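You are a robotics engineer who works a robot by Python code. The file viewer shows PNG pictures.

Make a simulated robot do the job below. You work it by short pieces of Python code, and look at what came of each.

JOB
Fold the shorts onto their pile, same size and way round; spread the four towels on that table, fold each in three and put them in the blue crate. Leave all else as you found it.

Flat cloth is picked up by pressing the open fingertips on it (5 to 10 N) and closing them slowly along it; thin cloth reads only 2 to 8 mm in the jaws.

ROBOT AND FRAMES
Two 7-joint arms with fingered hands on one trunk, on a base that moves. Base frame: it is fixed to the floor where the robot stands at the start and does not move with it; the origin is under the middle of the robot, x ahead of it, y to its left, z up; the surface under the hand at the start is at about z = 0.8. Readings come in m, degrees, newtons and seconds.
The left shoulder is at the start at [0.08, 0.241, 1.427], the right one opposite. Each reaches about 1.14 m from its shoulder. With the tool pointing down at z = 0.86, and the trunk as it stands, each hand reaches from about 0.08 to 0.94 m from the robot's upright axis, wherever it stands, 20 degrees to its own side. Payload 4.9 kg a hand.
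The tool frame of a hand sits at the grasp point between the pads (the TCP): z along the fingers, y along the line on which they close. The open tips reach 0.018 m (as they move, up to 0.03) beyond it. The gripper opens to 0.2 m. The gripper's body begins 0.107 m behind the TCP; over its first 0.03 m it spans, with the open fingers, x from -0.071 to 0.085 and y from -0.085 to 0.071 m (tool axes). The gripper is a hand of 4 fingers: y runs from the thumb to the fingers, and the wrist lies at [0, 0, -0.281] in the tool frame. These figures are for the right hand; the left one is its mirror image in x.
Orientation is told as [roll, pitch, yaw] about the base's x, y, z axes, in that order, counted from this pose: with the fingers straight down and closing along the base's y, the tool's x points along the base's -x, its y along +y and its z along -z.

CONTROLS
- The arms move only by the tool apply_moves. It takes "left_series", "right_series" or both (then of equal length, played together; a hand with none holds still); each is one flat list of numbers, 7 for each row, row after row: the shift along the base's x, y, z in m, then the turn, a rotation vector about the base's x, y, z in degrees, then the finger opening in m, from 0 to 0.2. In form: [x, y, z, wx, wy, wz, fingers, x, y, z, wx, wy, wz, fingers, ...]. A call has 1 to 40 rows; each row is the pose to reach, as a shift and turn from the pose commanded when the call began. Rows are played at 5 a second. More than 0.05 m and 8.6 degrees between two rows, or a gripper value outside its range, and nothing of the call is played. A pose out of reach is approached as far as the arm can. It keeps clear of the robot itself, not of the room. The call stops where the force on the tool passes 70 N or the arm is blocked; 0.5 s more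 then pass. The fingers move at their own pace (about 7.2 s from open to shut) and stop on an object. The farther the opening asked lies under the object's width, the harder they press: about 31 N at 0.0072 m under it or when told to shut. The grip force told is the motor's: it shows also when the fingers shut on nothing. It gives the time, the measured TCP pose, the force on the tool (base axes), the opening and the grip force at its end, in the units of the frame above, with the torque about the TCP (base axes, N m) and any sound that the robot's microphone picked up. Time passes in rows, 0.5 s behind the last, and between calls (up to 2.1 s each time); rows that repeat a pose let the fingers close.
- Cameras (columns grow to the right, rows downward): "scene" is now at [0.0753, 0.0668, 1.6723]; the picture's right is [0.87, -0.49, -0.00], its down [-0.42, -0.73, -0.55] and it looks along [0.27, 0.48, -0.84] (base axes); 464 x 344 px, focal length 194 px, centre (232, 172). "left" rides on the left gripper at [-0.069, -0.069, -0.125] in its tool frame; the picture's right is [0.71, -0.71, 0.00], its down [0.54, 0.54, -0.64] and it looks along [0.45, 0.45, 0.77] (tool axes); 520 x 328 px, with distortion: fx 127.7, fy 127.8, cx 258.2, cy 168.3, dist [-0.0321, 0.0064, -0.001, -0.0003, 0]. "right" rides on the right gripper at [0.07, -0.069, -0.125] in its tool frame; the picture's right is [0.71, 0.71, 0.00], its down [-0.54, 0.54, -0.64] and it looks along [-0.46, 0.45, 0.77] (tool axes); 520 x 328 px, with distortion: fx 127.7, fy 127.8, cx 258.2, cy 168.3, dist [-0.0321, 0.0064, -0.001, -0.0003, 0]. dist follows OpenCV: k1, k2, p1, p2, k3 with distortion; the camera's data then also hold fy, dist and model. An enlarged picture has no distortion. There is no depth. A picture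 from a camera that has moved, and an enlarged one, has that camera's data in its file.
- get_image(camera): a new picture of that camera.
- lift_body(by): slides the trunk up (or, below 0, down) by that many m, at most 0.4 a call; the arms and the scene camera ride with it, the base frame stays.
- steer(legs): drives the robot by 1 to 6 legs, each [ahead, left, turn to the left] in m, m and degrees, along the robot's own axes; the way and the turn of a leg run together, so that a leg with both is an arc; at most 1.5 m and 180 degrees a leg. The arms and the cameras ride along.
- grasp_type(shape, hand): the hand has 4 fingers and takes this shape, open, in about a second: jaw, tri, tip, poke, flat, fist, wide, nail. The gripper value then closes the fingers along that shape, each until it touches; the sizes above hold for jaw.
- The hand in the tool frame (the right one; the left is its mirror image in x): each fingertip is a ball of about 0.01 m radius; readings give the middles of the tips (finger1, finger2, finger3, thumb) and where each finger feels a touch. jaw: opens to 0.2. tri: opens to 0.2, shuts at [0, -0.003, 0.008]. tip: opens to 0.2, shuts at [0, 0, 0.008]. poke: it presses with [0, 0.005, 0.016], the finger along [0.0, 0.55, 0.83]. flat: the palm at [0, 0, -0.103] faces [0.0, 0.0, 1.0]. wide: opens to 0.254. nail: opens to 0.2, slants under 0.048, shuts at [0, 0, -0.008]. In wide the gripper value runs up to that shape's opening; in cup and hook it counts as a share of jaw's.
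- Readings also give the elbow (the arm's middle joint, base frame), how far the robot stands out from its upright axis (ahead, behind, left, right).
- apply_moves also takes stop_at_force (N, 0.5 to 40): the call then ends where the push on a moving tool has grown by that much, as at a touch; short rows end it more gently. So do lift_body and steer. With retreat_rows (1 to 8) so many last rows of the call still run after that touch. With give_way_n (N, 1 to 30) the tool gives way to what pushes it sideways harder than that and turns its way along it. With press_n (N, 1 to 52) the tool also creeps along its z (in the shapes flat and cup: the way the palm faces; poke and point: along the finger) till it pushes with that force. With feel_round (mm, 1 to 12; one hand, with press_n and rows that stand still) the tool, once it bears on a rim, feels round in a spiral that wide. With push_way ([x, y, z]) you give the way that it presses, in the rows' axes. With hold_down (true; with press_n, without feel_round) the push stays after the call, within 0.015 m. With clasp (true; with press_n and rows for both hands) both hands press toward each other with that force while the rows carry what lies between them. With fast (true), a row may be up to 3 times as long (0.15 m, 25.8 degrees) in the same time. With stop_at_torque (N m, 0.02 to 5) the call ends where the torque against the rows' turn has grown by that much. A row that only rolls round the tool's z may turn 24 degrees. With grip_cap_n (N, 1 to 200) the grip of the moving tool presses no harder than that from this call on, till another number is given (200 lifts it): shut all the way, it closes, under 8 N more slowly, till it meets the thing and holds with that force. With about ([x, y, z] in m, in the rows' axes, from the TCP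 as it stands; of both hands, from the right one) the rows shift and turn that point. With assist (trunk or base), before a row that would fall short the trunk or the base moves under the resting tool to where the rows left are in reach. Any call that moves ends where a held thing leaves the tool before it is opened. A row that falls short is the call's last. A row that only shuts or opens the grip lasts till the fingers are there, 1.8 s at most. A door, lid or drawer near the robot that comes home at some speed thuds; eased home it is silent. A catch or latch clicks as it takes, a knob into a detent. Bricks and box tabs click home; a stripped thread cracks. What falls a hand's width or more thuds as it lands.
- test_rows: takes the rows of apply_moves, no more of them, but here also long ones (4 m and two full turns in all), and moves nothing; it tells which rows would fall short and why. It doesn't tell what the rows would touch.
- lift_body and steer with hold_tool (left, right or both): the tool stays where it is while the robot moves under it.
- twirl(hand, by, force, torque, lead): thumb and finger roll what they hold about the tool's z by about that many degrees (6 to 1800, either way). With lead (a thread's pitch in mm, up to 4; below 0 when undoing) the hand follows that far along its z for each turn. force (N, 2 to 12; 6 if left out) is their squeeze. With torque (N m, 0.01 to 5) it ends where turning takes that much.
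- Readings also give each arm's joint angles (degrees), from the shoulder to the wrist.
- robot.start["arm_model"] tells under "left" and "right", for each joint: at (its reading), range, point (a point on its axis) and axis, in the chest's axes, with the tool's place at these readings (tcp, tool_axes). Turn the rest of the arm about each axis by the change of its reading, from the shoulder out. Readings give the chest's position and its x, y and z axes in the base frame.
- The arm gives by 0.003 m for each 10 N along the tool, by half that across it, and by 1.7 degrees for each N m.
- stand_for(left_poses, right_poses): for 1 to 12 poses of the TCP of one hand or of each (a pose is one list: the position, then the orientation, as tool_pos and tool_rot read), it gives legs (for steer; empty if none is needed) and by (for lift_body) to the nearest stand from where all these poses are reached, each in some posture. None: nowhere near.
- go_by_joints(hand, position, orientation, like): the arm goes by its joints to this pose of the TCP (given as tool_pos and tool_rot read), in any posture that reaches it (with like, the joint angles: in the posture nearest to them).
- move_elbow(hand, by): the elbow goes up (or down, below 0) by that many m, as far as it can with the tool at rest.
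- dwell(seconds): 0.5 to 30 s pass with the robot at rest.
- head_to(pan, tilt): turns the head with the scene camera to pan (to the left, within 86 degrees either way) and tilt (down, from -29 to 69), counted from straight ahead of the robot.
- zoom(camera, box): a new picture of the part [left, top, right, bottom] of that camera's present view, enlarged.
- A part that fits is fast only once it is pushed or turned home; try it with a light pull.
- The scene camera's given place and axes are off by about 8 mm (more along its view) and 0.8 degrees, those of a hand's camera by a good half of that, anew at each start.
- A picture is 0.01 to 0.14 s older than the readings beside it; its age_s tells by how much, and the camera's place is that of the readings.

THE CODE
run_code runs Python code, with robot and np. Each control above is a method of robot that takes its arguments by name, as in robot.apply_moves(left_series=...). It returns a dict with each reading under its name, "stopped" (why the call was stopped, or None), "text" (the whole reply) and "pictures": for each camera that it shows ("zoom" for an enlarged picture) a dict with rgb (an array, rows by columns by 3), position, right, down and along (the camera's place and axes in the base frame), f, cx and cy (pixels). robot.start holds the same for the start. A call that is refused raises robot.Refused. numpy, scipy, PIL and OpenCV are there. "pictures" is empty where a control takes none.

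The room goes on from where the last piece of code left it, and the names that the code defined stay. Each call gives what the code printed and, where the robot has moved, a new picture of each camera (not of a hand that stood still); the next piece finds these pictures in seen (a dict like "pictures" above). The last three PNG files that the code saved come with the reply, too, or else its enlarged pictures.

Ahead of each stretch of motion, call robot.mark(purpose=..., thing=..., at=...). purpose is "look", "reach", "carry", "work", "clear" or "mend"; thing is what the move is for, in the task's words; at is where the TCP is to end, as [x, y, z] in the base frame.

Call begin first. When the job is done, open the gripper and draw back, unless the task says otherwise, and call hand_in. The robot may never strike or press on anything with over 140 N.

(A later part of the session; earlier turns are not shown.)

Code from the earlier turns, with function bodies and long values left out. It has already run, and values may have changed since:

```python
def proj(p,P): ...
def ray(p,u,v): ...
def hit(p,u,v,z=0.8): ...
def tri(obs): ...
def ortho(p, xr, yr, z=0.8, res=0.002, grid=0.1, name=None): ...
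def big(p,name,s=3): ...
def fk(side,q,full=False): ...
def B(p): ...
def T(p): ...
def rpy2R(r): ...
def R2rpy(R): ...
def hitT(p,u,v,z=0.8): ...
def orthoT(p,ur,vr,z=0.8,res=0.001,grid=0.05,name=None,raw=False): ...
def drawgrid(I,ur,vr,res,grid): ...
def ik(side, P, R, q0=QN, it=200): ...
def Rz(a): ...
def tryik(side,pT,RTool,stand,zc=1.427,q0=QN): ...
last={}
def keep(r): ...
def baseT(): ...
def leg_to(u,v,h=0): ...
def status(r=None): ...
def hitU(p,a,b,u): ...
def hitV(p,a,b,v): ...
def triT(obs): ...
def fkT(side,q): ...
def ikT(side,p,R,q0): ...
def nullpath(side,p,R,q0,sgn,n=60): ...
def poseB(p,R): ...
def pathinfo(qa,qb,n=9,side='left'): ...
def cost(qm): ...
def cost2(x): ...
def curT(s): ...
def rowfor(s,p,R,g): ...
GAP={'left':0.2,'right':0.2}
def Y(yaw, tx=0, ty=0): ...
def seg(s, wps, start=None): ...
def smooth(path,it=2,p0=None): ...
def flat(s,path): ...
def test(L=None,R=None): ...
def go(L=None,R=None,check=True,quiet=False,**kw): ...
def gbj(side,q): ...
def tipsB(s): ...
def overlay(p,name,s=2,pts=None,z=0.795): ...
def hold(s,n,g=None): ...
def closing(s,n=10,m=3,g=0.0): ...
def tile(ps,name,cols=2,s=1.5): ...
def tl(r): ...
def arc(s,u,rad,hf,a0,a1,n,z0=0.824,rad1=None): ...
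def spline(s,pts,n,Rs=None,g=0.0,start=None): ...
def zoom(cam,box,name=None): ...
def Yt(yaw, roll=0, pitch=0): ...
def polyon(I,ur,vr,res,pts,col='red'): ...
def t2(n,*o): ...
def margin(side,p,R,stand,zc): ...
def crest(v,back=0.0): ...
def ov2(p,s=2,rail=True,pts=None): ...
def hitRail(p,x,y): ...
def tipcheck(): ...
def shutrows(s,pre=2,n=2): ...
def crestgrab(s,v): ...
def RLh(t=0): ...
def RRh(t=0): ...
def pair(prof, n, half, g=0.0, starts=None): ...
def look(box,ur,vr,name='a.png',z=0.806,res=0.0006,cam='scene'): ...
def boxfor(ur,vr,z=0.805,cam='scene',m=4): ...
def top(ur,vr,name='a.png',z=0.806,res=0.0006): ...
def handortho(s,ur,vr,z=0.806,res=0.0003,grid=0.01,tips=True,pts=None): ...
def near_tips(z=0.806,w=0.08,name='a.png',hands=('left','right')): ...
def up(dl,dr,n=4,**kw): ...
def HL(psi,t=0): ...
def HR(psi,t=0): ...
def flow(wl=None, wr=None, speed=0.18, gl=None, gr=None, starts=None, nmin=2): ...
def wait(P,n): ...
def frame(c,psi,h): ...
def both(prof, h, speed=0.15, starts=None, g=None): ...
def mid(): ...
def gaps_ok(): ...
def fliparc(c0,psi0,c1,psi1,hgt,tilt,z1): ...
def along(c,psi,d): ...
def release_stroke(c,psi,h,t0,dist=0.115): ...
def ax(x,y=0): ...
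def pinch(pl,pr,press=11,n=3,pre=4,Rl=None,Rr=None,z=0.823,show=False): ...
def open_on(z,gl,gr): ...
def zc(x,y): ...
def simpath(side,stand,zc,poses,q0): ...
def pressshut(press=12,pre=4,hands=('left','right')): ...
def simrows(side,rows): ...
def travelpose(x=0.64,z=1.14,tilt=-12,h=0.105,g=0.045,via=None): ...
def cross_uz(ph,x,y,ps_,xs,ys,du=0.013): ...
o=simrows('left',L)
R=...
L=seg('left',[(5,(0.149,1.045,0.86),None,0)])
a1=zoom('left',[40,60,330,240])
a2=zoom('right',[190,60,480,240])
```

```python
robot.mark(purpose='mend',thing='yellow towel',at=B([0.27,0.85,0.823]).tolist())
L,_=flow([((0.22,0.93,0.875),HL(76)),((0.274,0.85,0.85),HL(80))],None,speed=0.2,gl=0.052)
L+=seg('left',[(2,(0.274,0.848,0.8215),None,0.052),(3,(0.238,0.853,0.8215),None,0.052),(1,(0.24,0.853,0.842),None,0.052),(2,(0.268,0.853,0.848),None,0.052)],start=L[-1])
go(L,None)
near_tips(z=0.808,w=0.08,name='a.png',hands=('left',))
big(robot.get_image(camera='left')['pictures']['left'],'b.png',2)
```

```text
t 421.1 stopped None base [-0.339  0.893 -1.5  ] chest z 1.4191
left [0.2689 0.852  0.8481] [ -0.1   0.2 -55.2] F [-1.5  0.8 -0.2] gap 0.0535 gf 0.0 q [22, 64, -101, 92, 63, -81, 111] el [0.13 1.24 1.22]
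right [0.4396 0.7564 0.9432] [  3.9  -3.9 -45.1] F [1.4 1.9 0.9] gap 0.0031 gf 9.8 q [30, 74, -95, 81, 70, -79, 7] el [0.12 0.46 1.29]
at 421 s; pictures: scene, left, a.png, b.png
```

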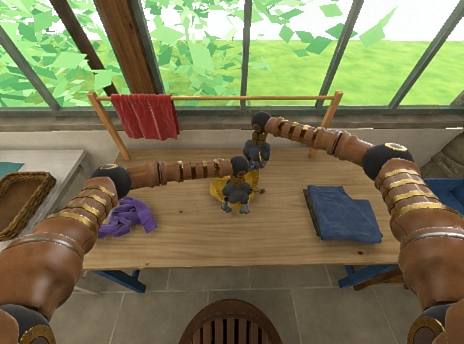

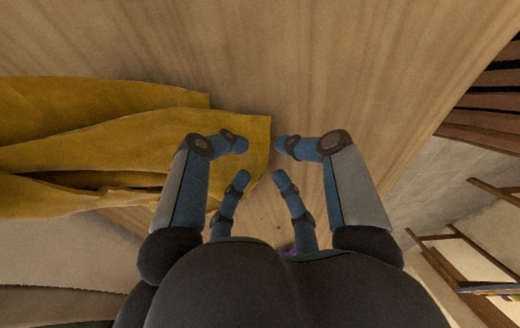

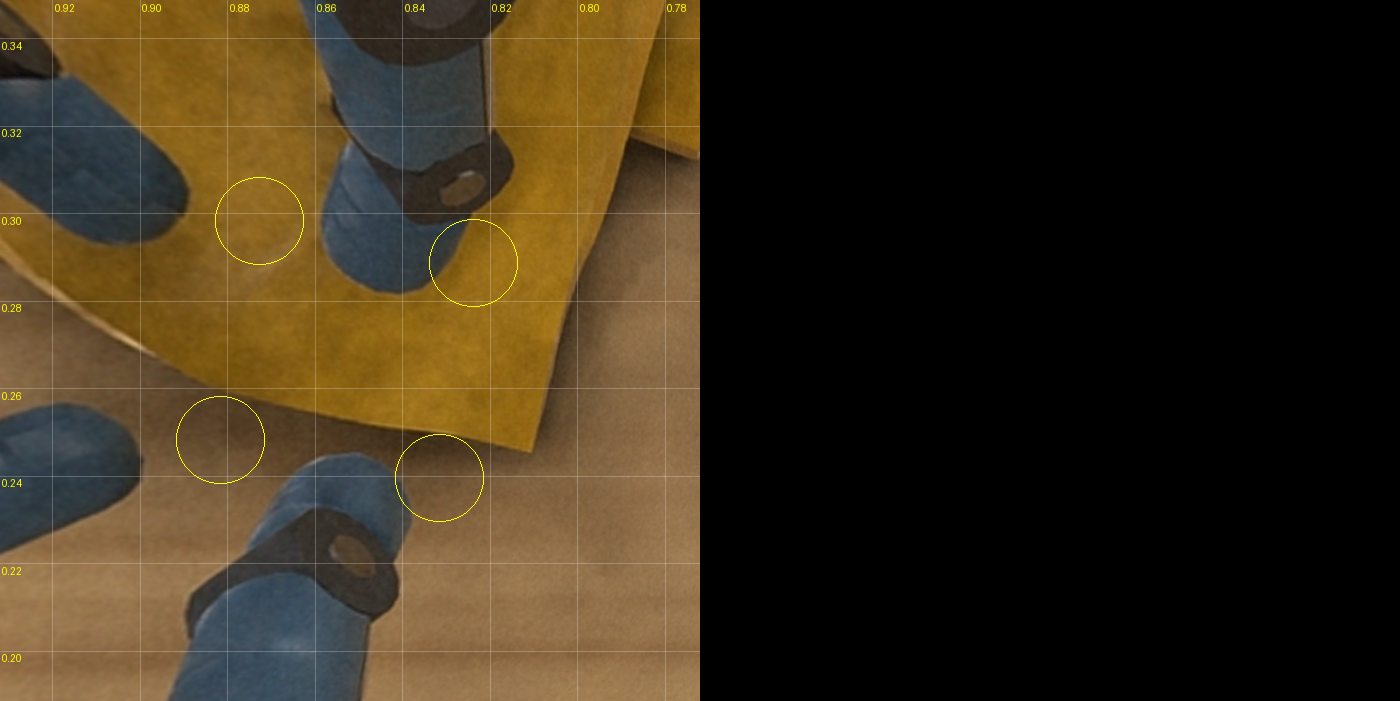

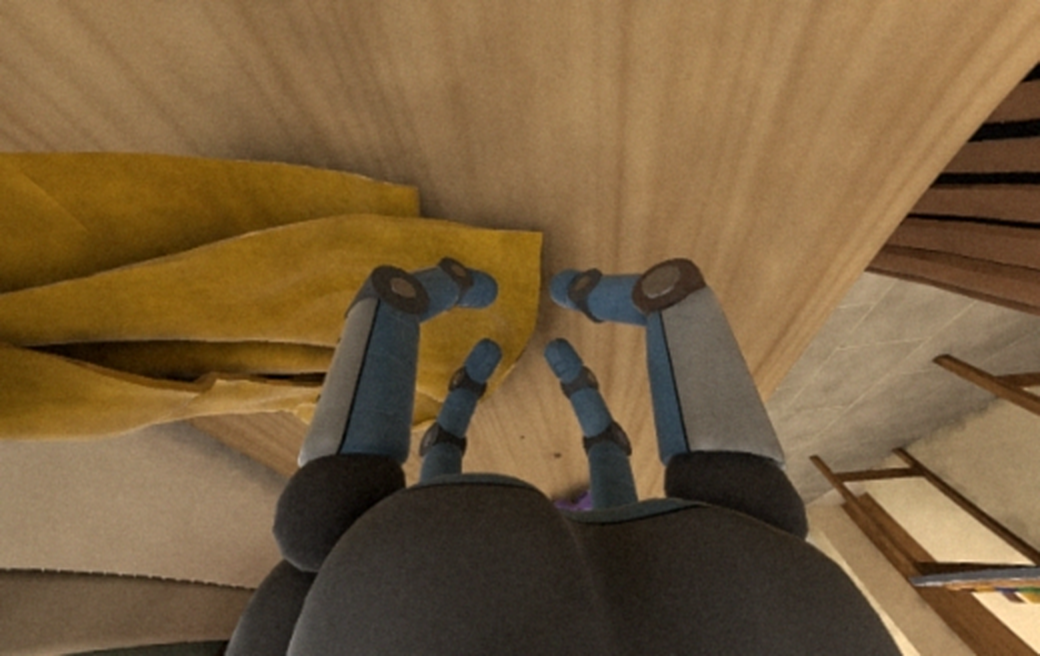

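```python
def rest(): return not last['stopped']
pinch((0.2905,0.8435),None,press=11,Rl=HL(79),z=0.824,n=2,pre=3)
if rest() and last['left_finger_gap']>0.009:
    robot.mark(purpose='mend',thing='yellow towel',at=B([0.15,1.0,0.86]).tolist())
    L,R=flow([((0.288,0.885,0.865),HL(60)),((0.22,0.96,0.875),HL(25)),((0.15,0.995,0.86),HL(0))],[((0.41,0.755,0.945),HR(0,-5)),((0.30,0.765,0.93),HR(0,-3)),((0.16,0.775,0.865),HR(0,0))],speed=0.16)
    go(L,R)
    top((0.0,0.55),(0.65,1.15),'c.png')
    a1=zoom('left',[40,60,330,240]); a2=zoom('right',[190,60,480,240]); tile([a1,a2],'a.png',cols=1,s=2)
```

```text
t 425.5 stopped None base [-0.339  0.893 -1.5  ] chest z 1.4191
left [0.291  0.8437 0.8212] [  0.3  -0.2 -55.7] F [ 1.7 -0.  10.5] gap 0.014 gf 31.5 q [20, 62, -101, 86, 62, -78, 107] el [0.13 1.22 1.21]
right [0.4392 0.7566 0.9432] [  3.9  -3.9 -45.1] F [0.5 0.9 0.5] gap 0.0031 gf 10.1 q [30, 74, -95, 81, 70, -79, 7] el [0.12 0.46 1.29]
t 429.3 stopped None base [-0.339  0.893 -1.5  ] chest z 1.4196
left [0.1491 0.9952 0.8563] [-1.000e-01  0.000e+00 -1.348e+02] F [ 0.5 -0.7  0.6] gap 0.014 gf 30.8 q [41, 76, -121, 119, 61, -72, 43] el [0.09 1.38 1.29]
right [0.1595 0.7756 0.8656] [  0.3  -0.1 -45. ] F [ 0.8  3.  -0.2] gap 0.0031 gf 10.2 q [46, 65, -113, 118, 57, -83, 33] el [0.03 0.38 1.22]
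at 429 s; pictures: scene, right, left, c.png, a.png
```

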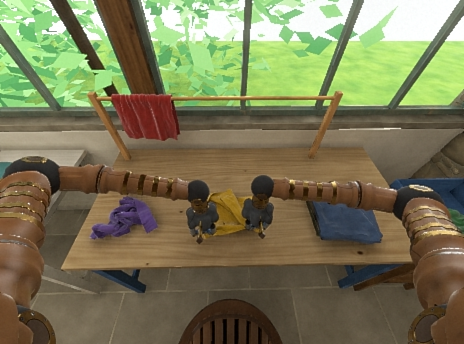

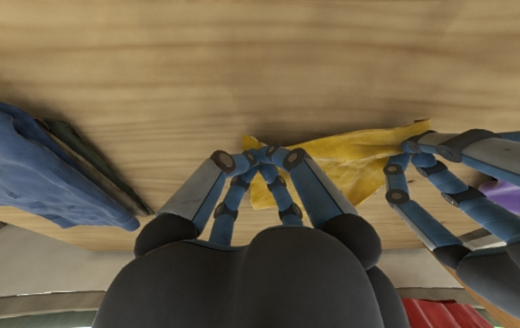

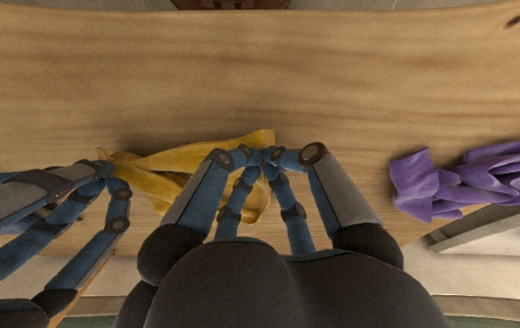

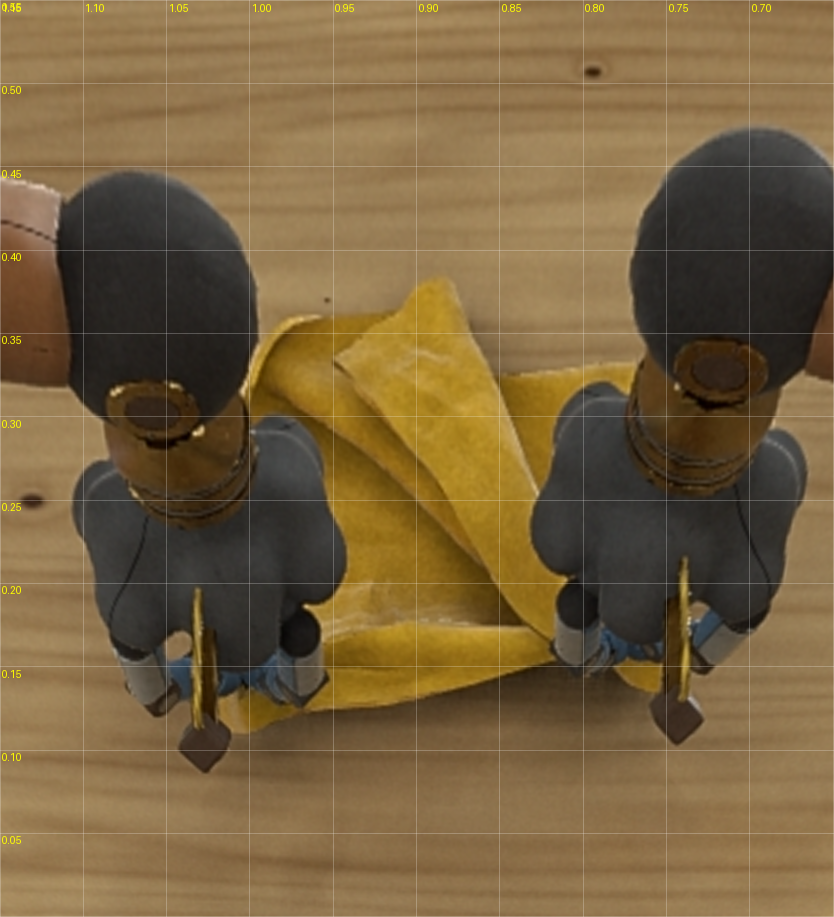

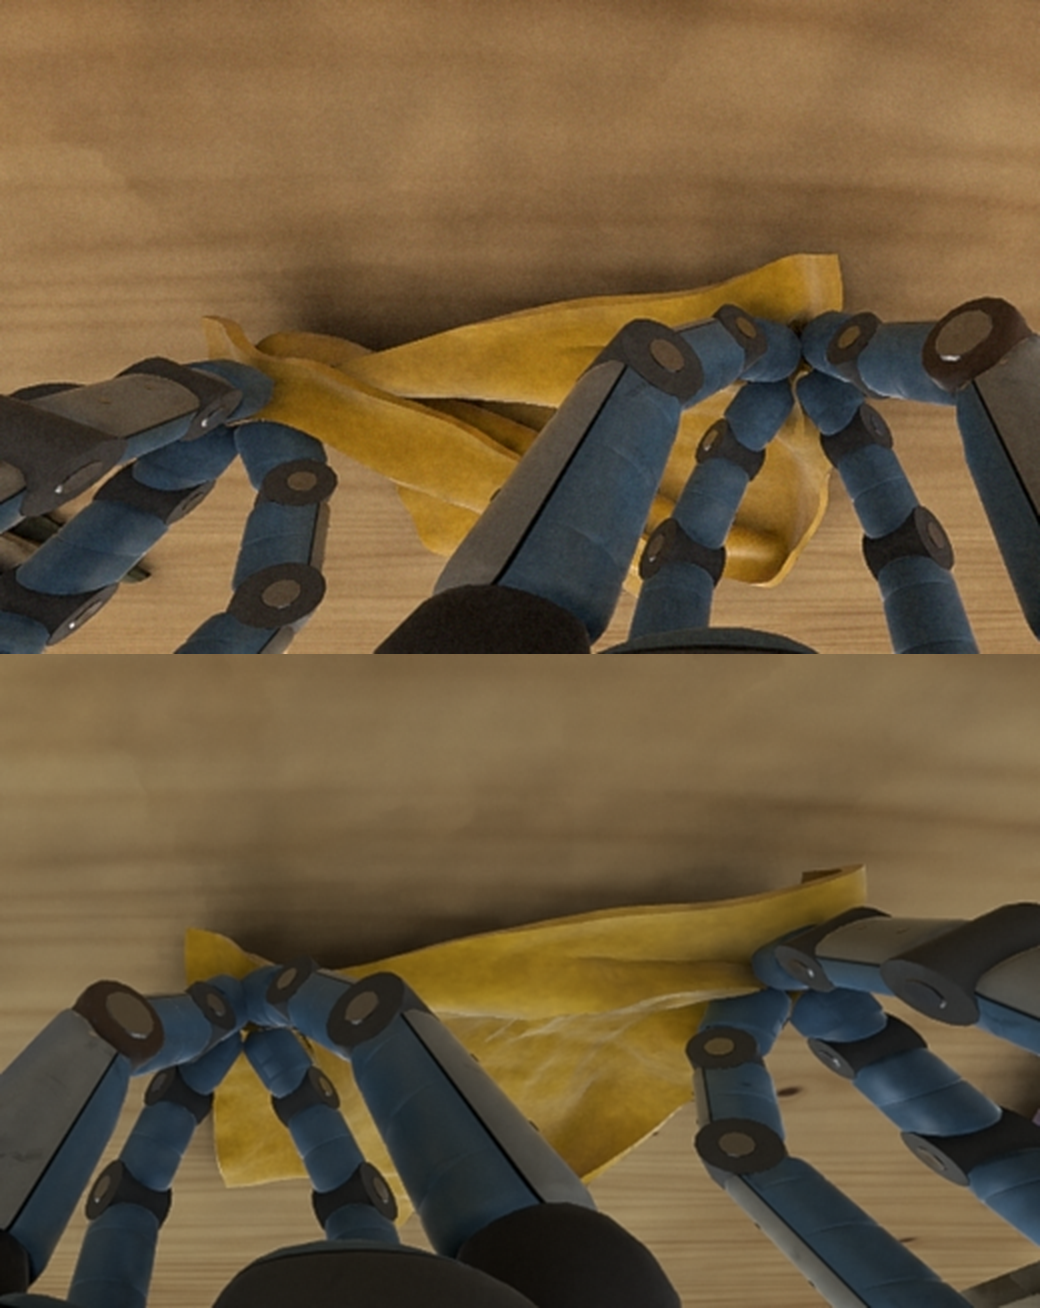

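```python
robot.mark(purpose='mend',thing='yellow towel',at=B([0.149,1.035,0.858]).tolist())
L=seg('left',[(5,(0.148,1.038,0.857),None,0)])
go(L,None,stop_at_force=10)
a1=zoom('left',[40,60,330,240]); a2=zoom('right',[190,60,480,240]); tile([a1,a2],'a.png',cols=1,s=2)
```

```text
t 431.4 stopped None base [-0.339  0.893 -1.5  ] chest z 1.4196
left [0.1481 1.0386 0.857 ] [-2.000e-01 -1.000e-01 -1.352e+02] F [ 0.3 -1.1 -1. ] gap 0.014 gf 30.9 q [46, 78, -123, 121, 61, -70, 40] el [0.07 1.41 1.3 ]
right [0.1599 0.7757 0.8659] [  0.2  -0.1 -44.9] F [0.3 0.8 0.7] gap 0.0031 gf 10.3 q [46, 65, -113, 118, 57, -83, 33] el [0.03 0.38 1.22]
at 432 s; pictures: scene, left, a.png
```

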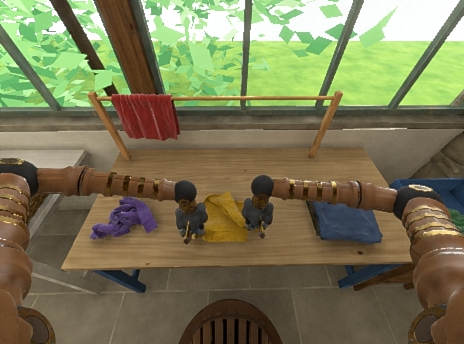

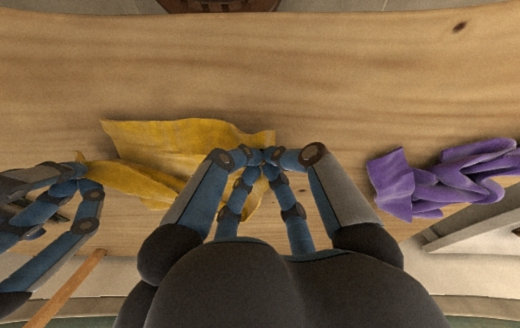

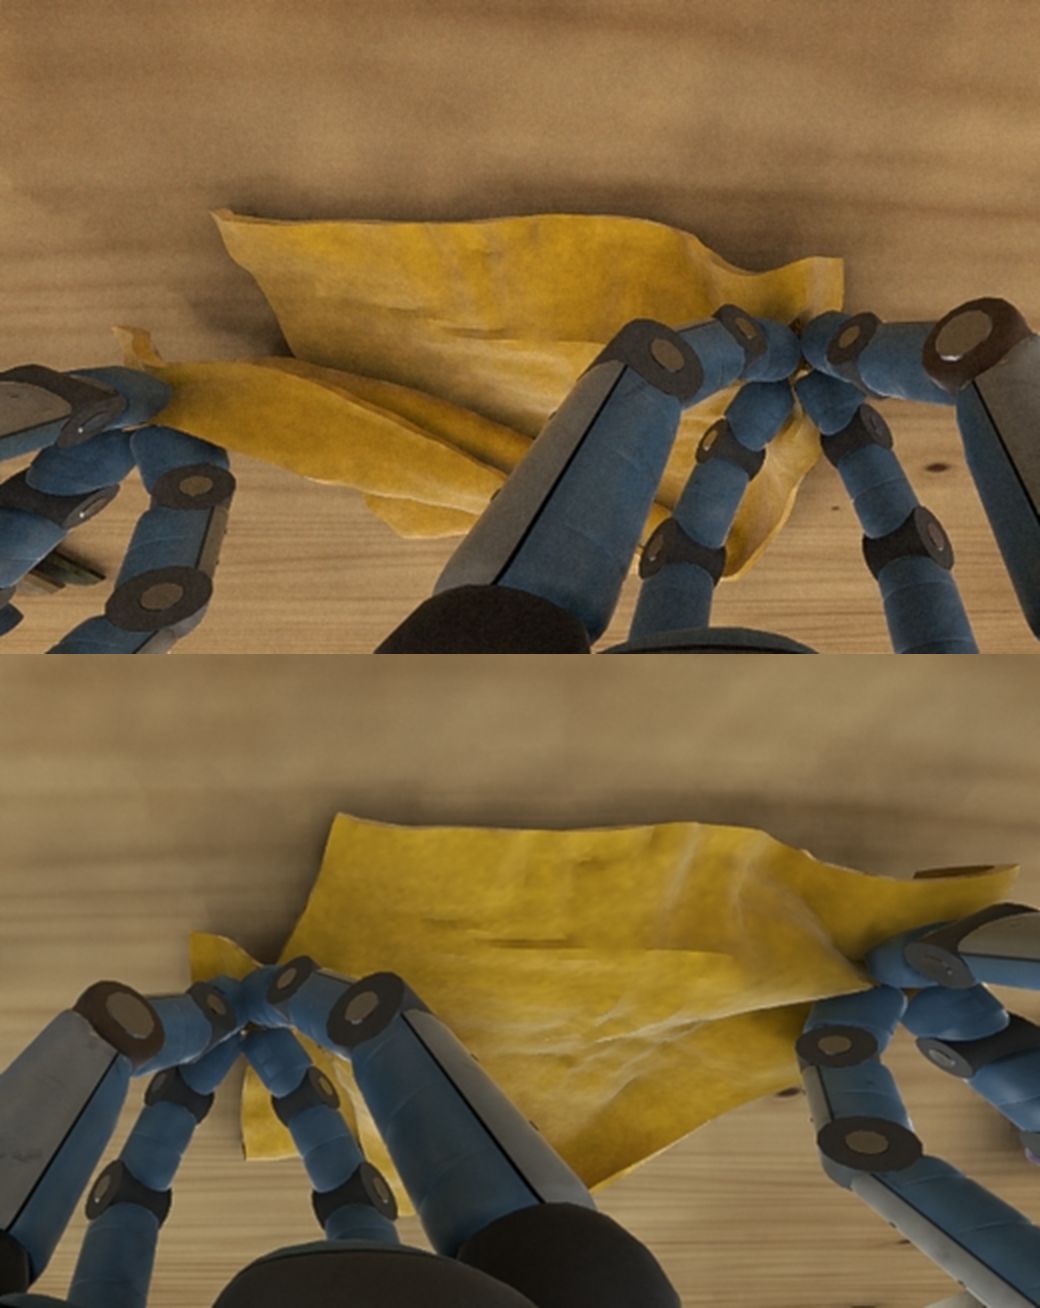

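```python
c=triT([(a1,211/2,211/2),(a2,338/2,(813-654)/2)]); print(c); c=c[0]
robot.mark(purpose='mend',thing='yellow towel',at=B([0.15,0.84,0.823]).tolist())
_,R=flow(None,[((0.21,0.768,0.895),HR(0)),((0.285,0.762,0.885),HR(0))],speed=0.16)
R+=[(R[-1][0],R[-1][1],0.03)]
_,R=flow(None,[((0.23,0.79,0.915),HR(0)),((c[0]+0.04,c[1]+0.032,0.853),HR(-4))],speed=0.16,gr=0.052,starts=(None,R))
go(None,R,grip_cap_n=200)
near_tips(z=0.808,w=0.08,name='a.png',hands=('right',))
top((0.0,0.55),(0.65,1.15),'c.png')
```

```text
(array([0.1054, 0.8136, 0.8017]), array([0.0025, 0.0025]))
t 435.6 stopped None base [-0.339  0.893 -1.5  ] chest z 1.42
left [0.148  1.0386 0.857 ] [-2.000e-01 -1.000e-01 -1.352e+02] F [ 0.5 -0.5 -0.6] gap 0.014 gf 31.4 q [46, 78, -123, 121, 61, -70, 40] el [0.07 1.41 1.3 ]
right [0.1455 0.8454 0.8528] [ -0.3   0.  -49. ] F [ 2.6 -0.2  0.3] gap 0.0512 gf 0.0 q [36, 62, -111, 114, 56, -85, 43] el [0.06 0.44 1.2 ]
at 436 s; pictures: scene, right, a.png, c.png
```

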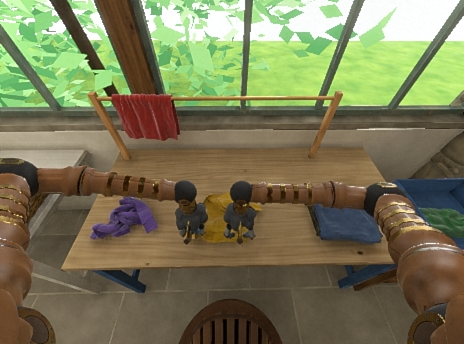

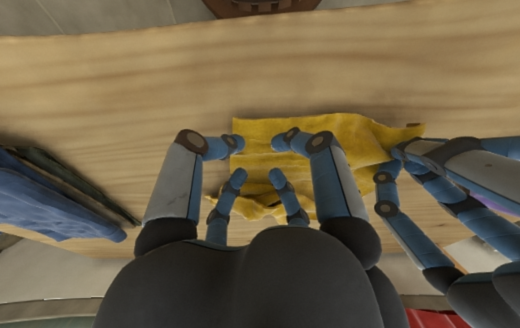

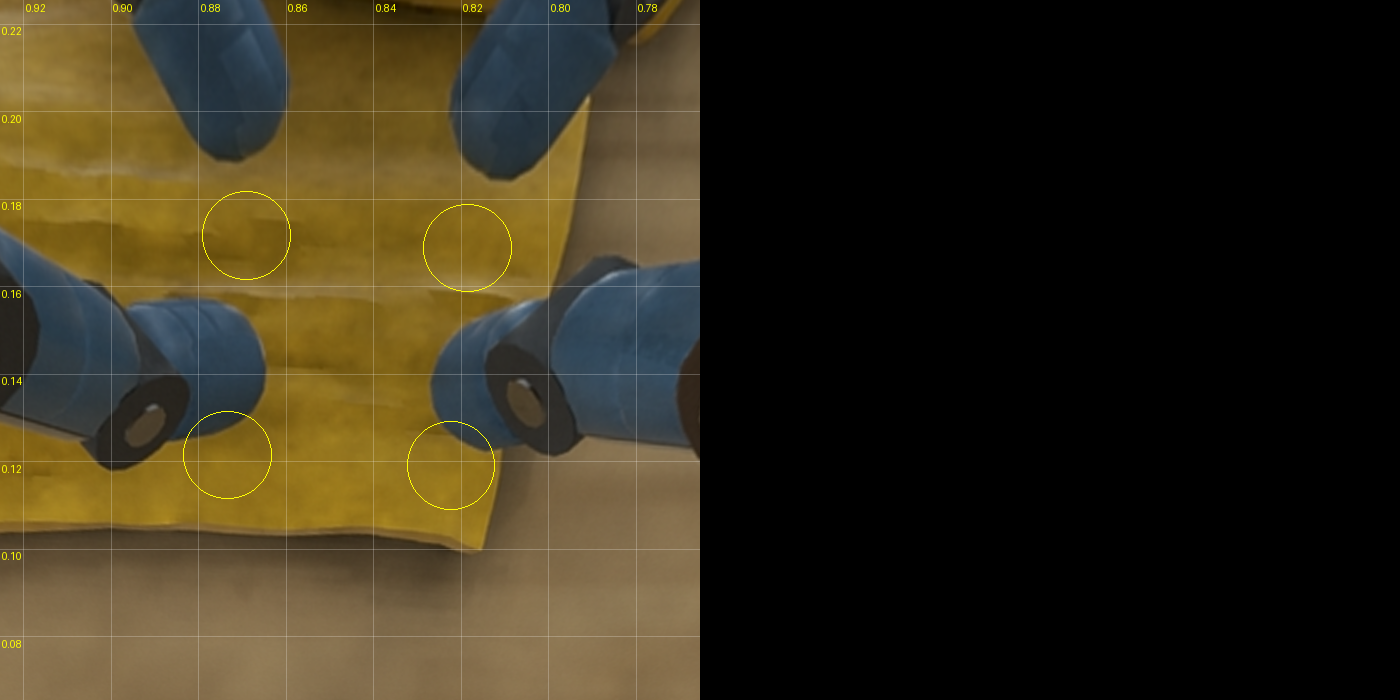

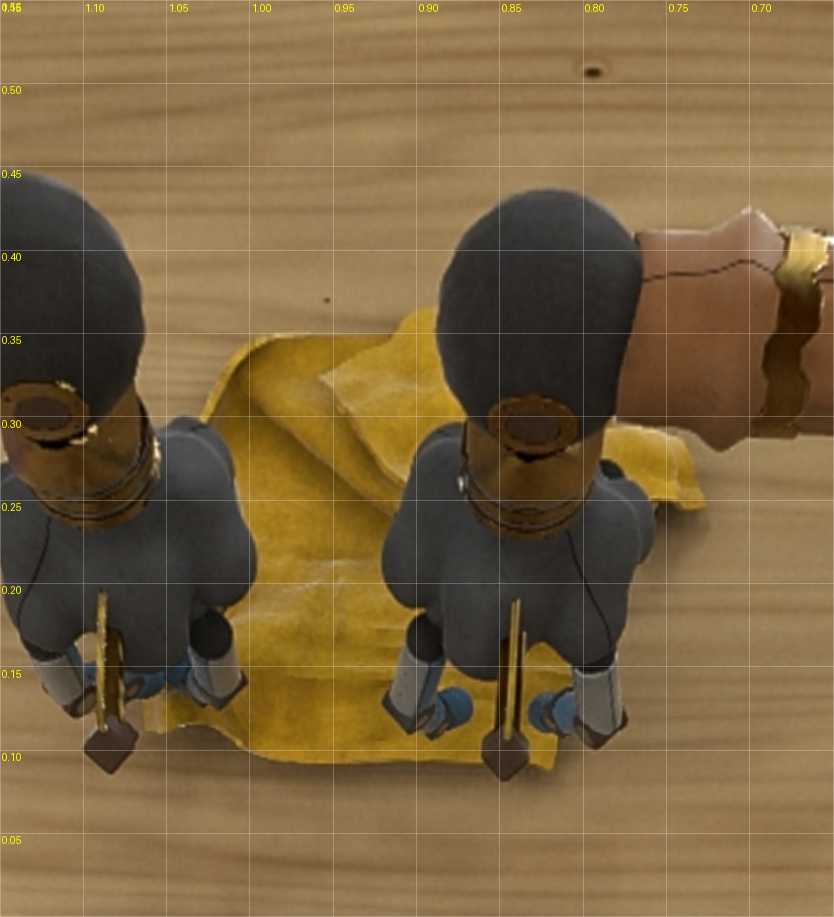

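```python
pinch(None,(0.143,0.844),press=11,Rr=HR(-6),z=0.824,n=2,pre=3)
if rest() and last['right_finger_gap']>0.009:
    robot.mark(purpose='work',thing='yellow towel',at=B([0.55,0.90,1.315]).tolist())
    L,R=both([(0.16,0.938,0.885,-1,-3),(0.28,0.925,1.07,0,-18),(0.545,0.90,1.32,0,-38)],0.099,speed=0.2)
    go(L,R)
    z=zoom('scene',[160,40,310,200]); big(z,'a.png',2)
```

```text
t 439.9 stopped None base [-0.339  0.893 -1.5  ] chest z 1.4199
left [0.148  1.0381 0.8568] [-2.000e-01 -1.000e-01 -1.352e+02] F [ 0.3 -3.7 -1.6] gap 0.014 gf 31.2 q [46, 78, -123, 121, 61, -70, 40] el [0.07 1.41 1.3 ]
right [0.1437 0.8463 0.8223] [  0.3   0.4 -50.9] F [1.6 5.1 5.5] gap 0.0109 gf 30.8 q [37, 60, -113, 112, 53, -83, 43] el [0.05 0.44 1.18]
t 444.1 stopped None base [-0.339  0.893 -1.5  ] chest z 1.4195
left [0.5452 0.9987 1.3199] [  28.7   25.5 -128.4] F [-2.1 -1.6 -2. ] gap 0.014 gf 30.5 q [35, 105, -89, 94, 71, -72, 21] el [0.12 1.34 1.54]
right [0.5441 0.8005 1.3166] [ 28.8 -26.  -51.9] F [ 0.3  4.8 -0.2] gap 0.0106 gf 30.6 q [29, 94, -78, 92, 60, -83, 16] el [0.14 0.46 1.46]
at 444 s; pictures: scene, right, left, a.png
```

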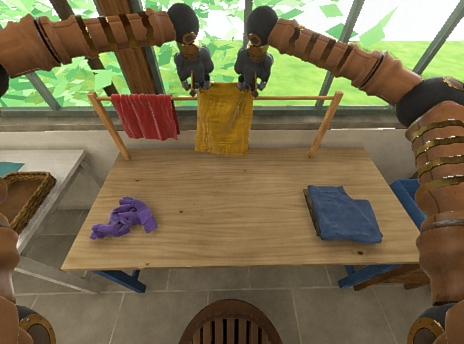

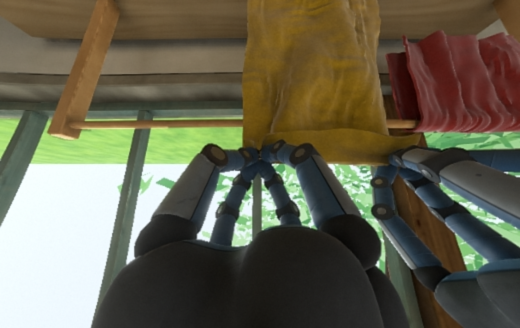

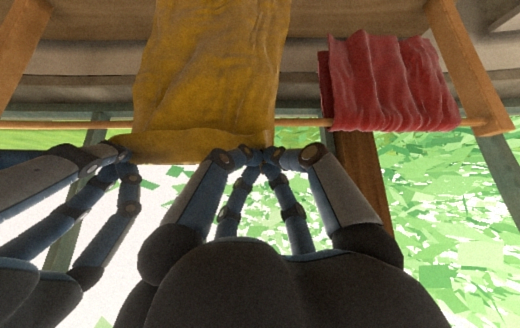

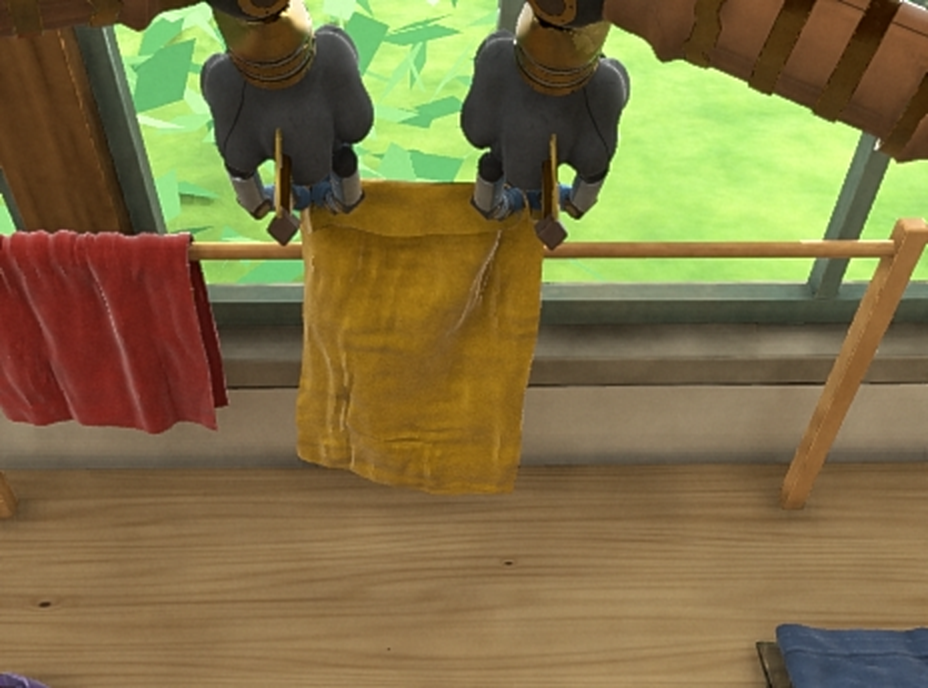

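```python
def layflat(thing,v,h,g=0.056):
    robot.mark(purpose='work',thing=thing,at=B([0.09,v,0.826]).tolist())
    L,R=both([(0.525,v,1.25,0,-36),(0.385,v,1.10,0,-28),(0.24,v,0.955,0,-18),(0.137,v,0.862,0,-7),(0.09,v,0.826,0,0)],h,speed=0.2)
    L+=[(L[-1][0],L[-1][1],g)]; R+=[(R[-1][0],R[-1][1],g)]
    go(L,R)
layflat('yellow towel',0.90,0.098)
top((0.0,0.62),(0.62,1.19),'c.png')
```

```text
t 449.6 stopped None base [-0.339  0.893 -1.5  ] chest z 1.4195
left [0.0898 0.9991 0.8265] [   0.2    0.6 -135. ] F [ 0.3  0.7 -0.3] gap 0.0563 gf 0.1 q [42, 73, -127, 124, 52, -72, 50] el [0.08 1.38 1.26]
right [0.0901 0.8001 0.8262] [  0.1  -0.2 -45.1] F [2.  1.5 0.5] gap 0.0571 gf 0.1 q [46, 60, -120, 122, 49, -84, 40] el [0.02 0.4  1.18]
at 450 s; pictures: scene, right, left, c.png
```

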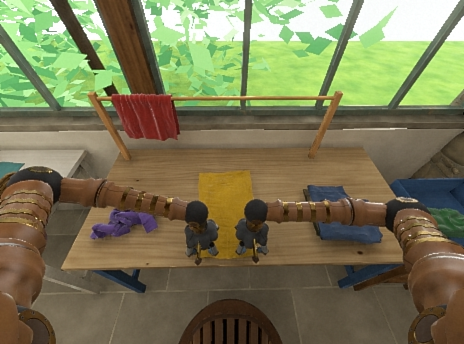

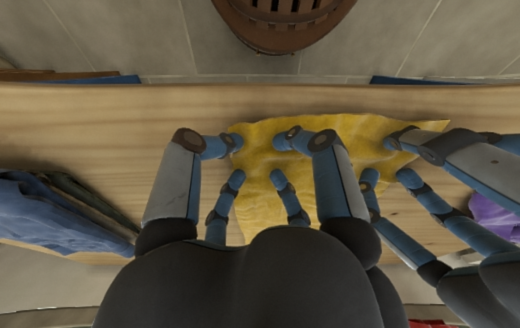

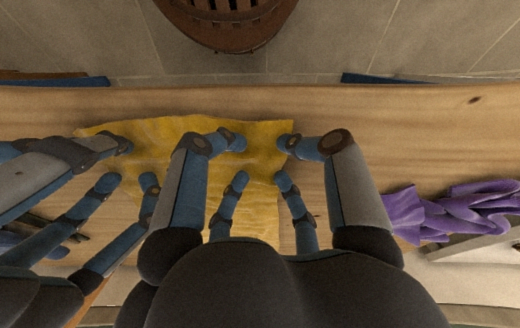

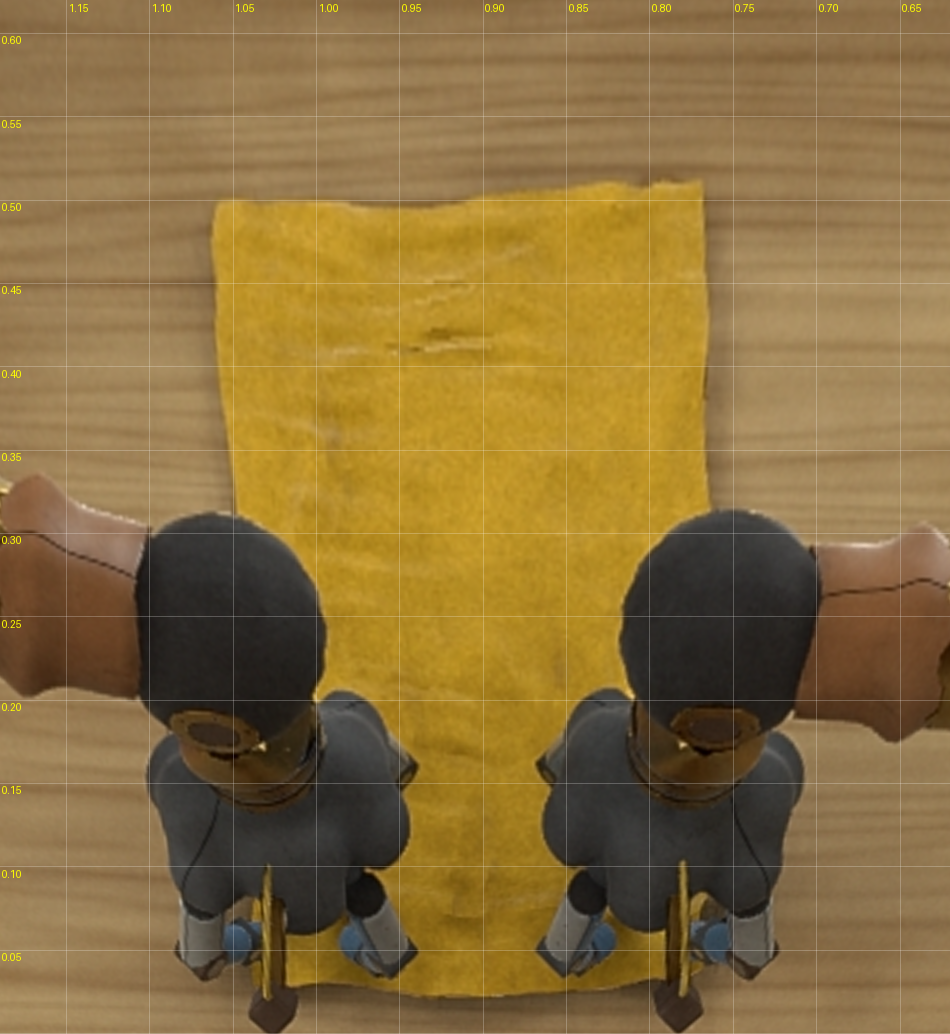

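```python
def tothird(thing,pl,pr,ps,g=0.05):
    robot.mark(purpose='reach',thing=thing,at=B([(pl[0]+pr[0])/2,(pl[1]+pr[1])/2,0.823]).tolist())
    a,b=curT('left')[0],curT('right')[0]
    L,R=flow([((a[0]+0.008,a[1],0.862),HL(0)),(((a[0]+pl[0])/2,(a[1]+pl[1])/2,0.885),HL(ps/2)),((pl[0],pl[1],0.856),HL(ps))],[((b[0]+0.008,b[1],0.862),HR(0)),(((b[0]+pr[0])/2,(b[1]+pr[1])/2,0.885),HR(ps/2)),((pr[0],pr[1],0.856),HR(ps))],speed=0.2,gl=g,gr=g)
    L[:2]=[(p,R_,GAP['left']) for p,R_,_ in L[:2]]; R[:2]=[(p,R_,GAP['right']) for p,R_,_ in R[:2]]
    go(L,R)
tothird('yellow towel',(0.378,1.018),(0.387,0.802),2)
near_tips(z=0.806,w=0.09,name='a.png')
top((0.0,0.62),(0.62,1.19),'c.png')
```

```text
t 452.1 stopped None base [-0.339  0.893 -1.5  ] chest z 1.4192
left [0.3785 1.0178 0.8558] [-1.000e-01 -4.000e-01 -1.328e+02] F [-0.6  0.8 -0.1] gap 0.0501 gf 0.2 q [32, 77, -111, 83, 78, -68, 15] el [0.13 1.32 1.3 ]
right [0.3872 0.8022 0.8564] [ -0.4   0.2 -43. ] F [-0.   0.5 -1.7] gap 0.0501 gf 0.0 q [26, 67, -98, 77, 69, -78, 7] el [0.12 0.5  1.24]
at 452 s; pictures: scene, right, left, a.png, c.png
```

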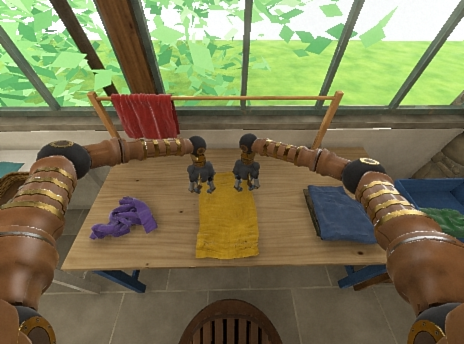

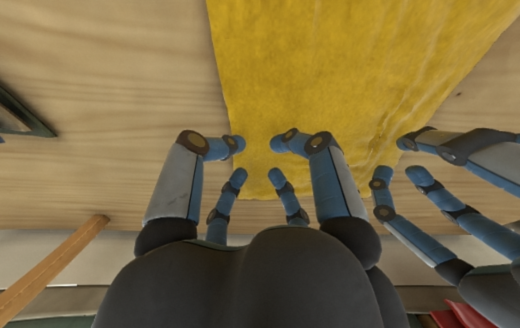

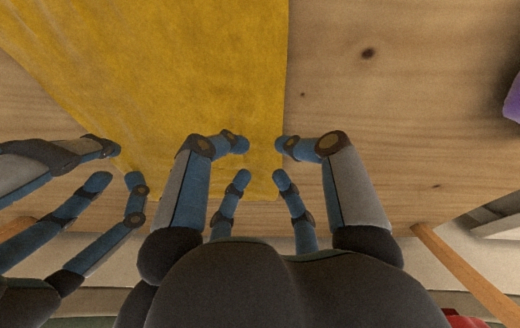

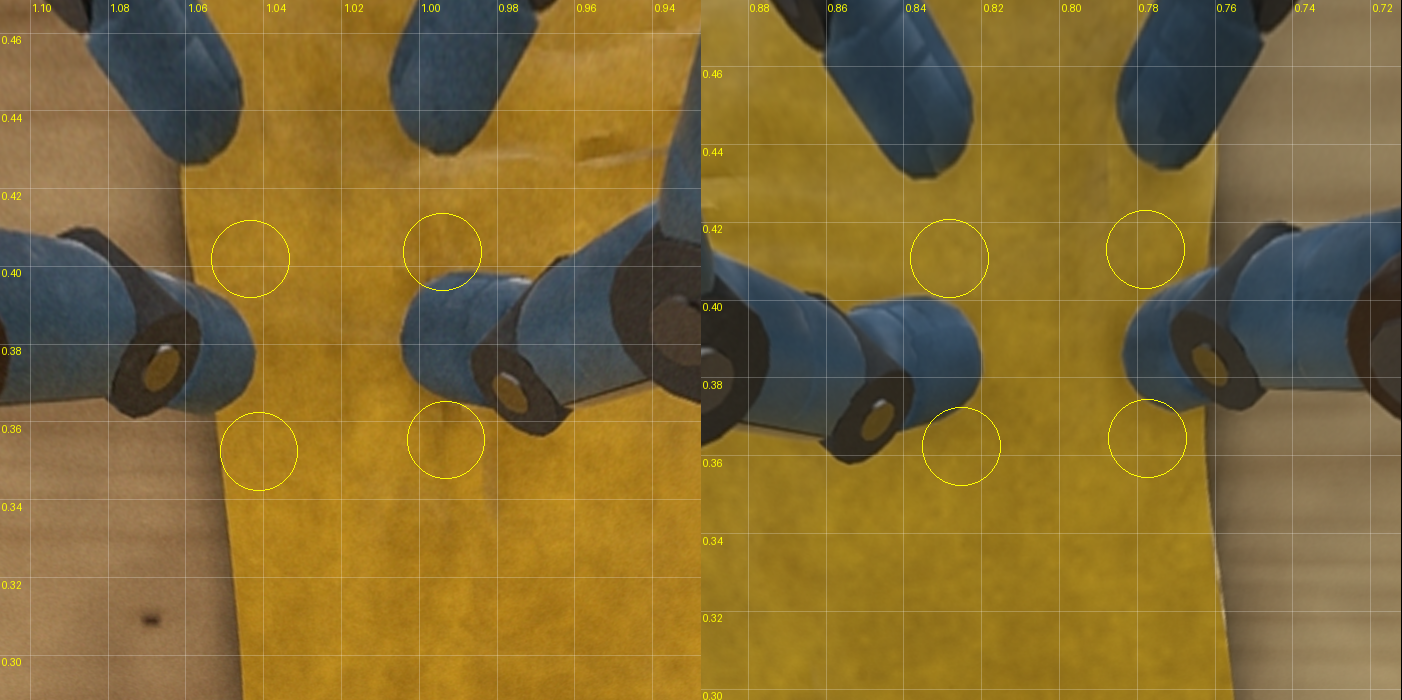

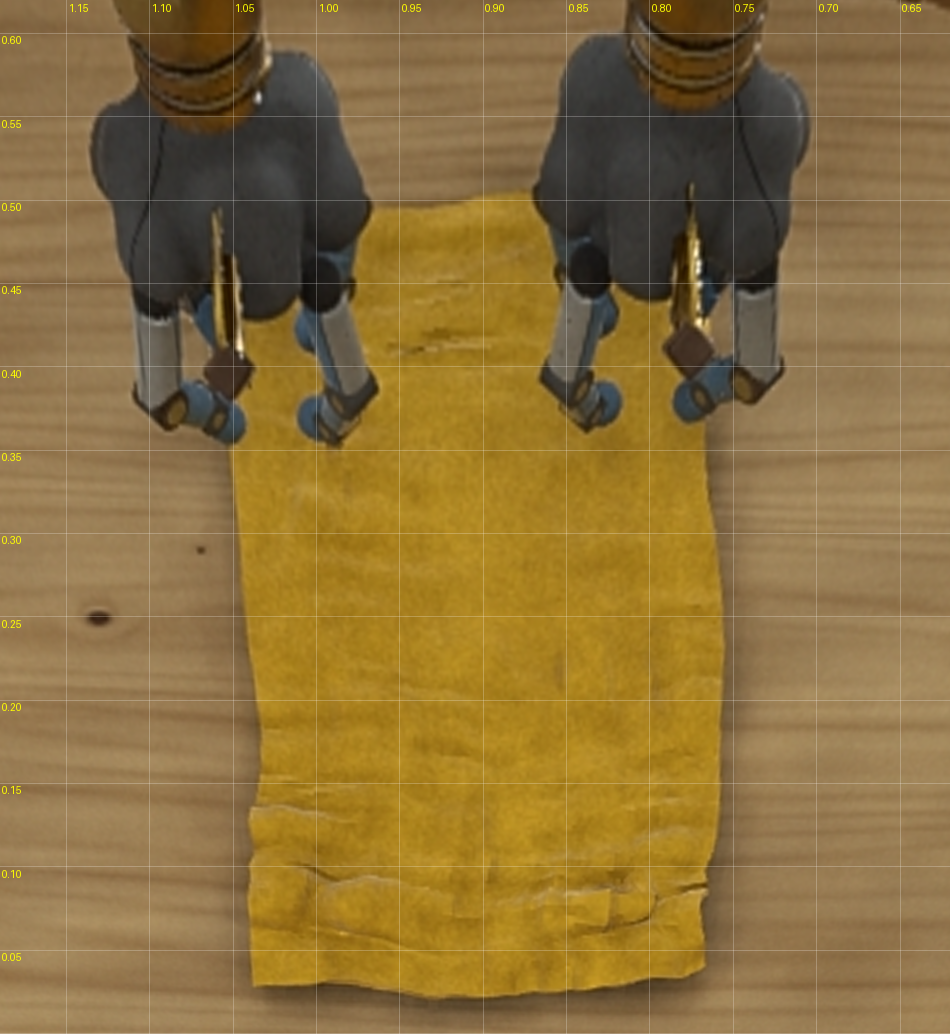

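```python
def zfold(thing,uend,vend,ps):
    m,p0,h=mid(); h-=0.002
    robot.mark(purpose='work',thing=thing,at=B([uend,vend,0.831]).tolist())
    f=lambda t:(m[0]+(uend-m[0])*t,m[1]+(vend-m[1])*t)
    L,R=both([(*f(0.05),0.856,p0,0),(*f(0.24),0.905,p0,0),(*f(0.53),0.938,(p0+ps)/2,0),(*f(0.79),0.90,ps,0),(*f(0.945),0.852,ps,0),(uend,vend,0.831,ps,0)],h,speed=0.15)
    go(L,R)
pinch((0.378,1.016),(0.387,0.799),press=11,Rl=HL(3),Rr=HR(2),z=0.824,n=2,pre=3)
if rest() and min(last['left_finger_gap'],last['right_finger_gap'])>0.009:
    zfold('yellow towel',0.078,0.899,2)
    top((0.0,0.4),(0.67,1.14),'c.png',z=0.812)
    tile([zoom('left',[60,80,340,230]),zoom('right',[180,80,460,230])],'b.png',cols=1,s=2)
```

```text
t 456.5 stopped None base [-0.339  0.893 -1.5  ] chest z 1.4189
left [0.3782 1.0144 0.8215] [   0.3    0.4 -132.3] F [ 0.1 -2.5  6.2] gap 0.0109 gf 31.5 q [30, 74, -112, 80, 76, -66, 15] el [0.13 1.31 1.28]
right [0.3873 0.8009 0.821 ] [  0.4  -0.2 -43. ] F [1.8 3.9 9.6] gap 0.0123 gf 31.3 q [25, 65, -99, 74, 67, -75, 6] el [0.11 0.51 1.22]
t 460.0 stopped None base [-0.339  0.893 -1.5  ] chest z 1.4202
left [0.0742 1.004  0.8315] [   0.    -0.2 -132.7] F [ 3.6 -2.2  9.8] gap 0.0109 gf 30.8 q [44, 73, -128, 126, 52, -72, 52] el [0.07 1.39 1.26]
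right [0.0825 0.7926 0.8306] [  0.1  -0.  -43.1] F [4.  3.  9.3] gap 0.012 gf 30.7 q [47, 61, -121, 123, 49, -84, 38] el [0.01 0.39 1.18]
at 460 s; pictures: scene, right, left, c.png, b.png
```

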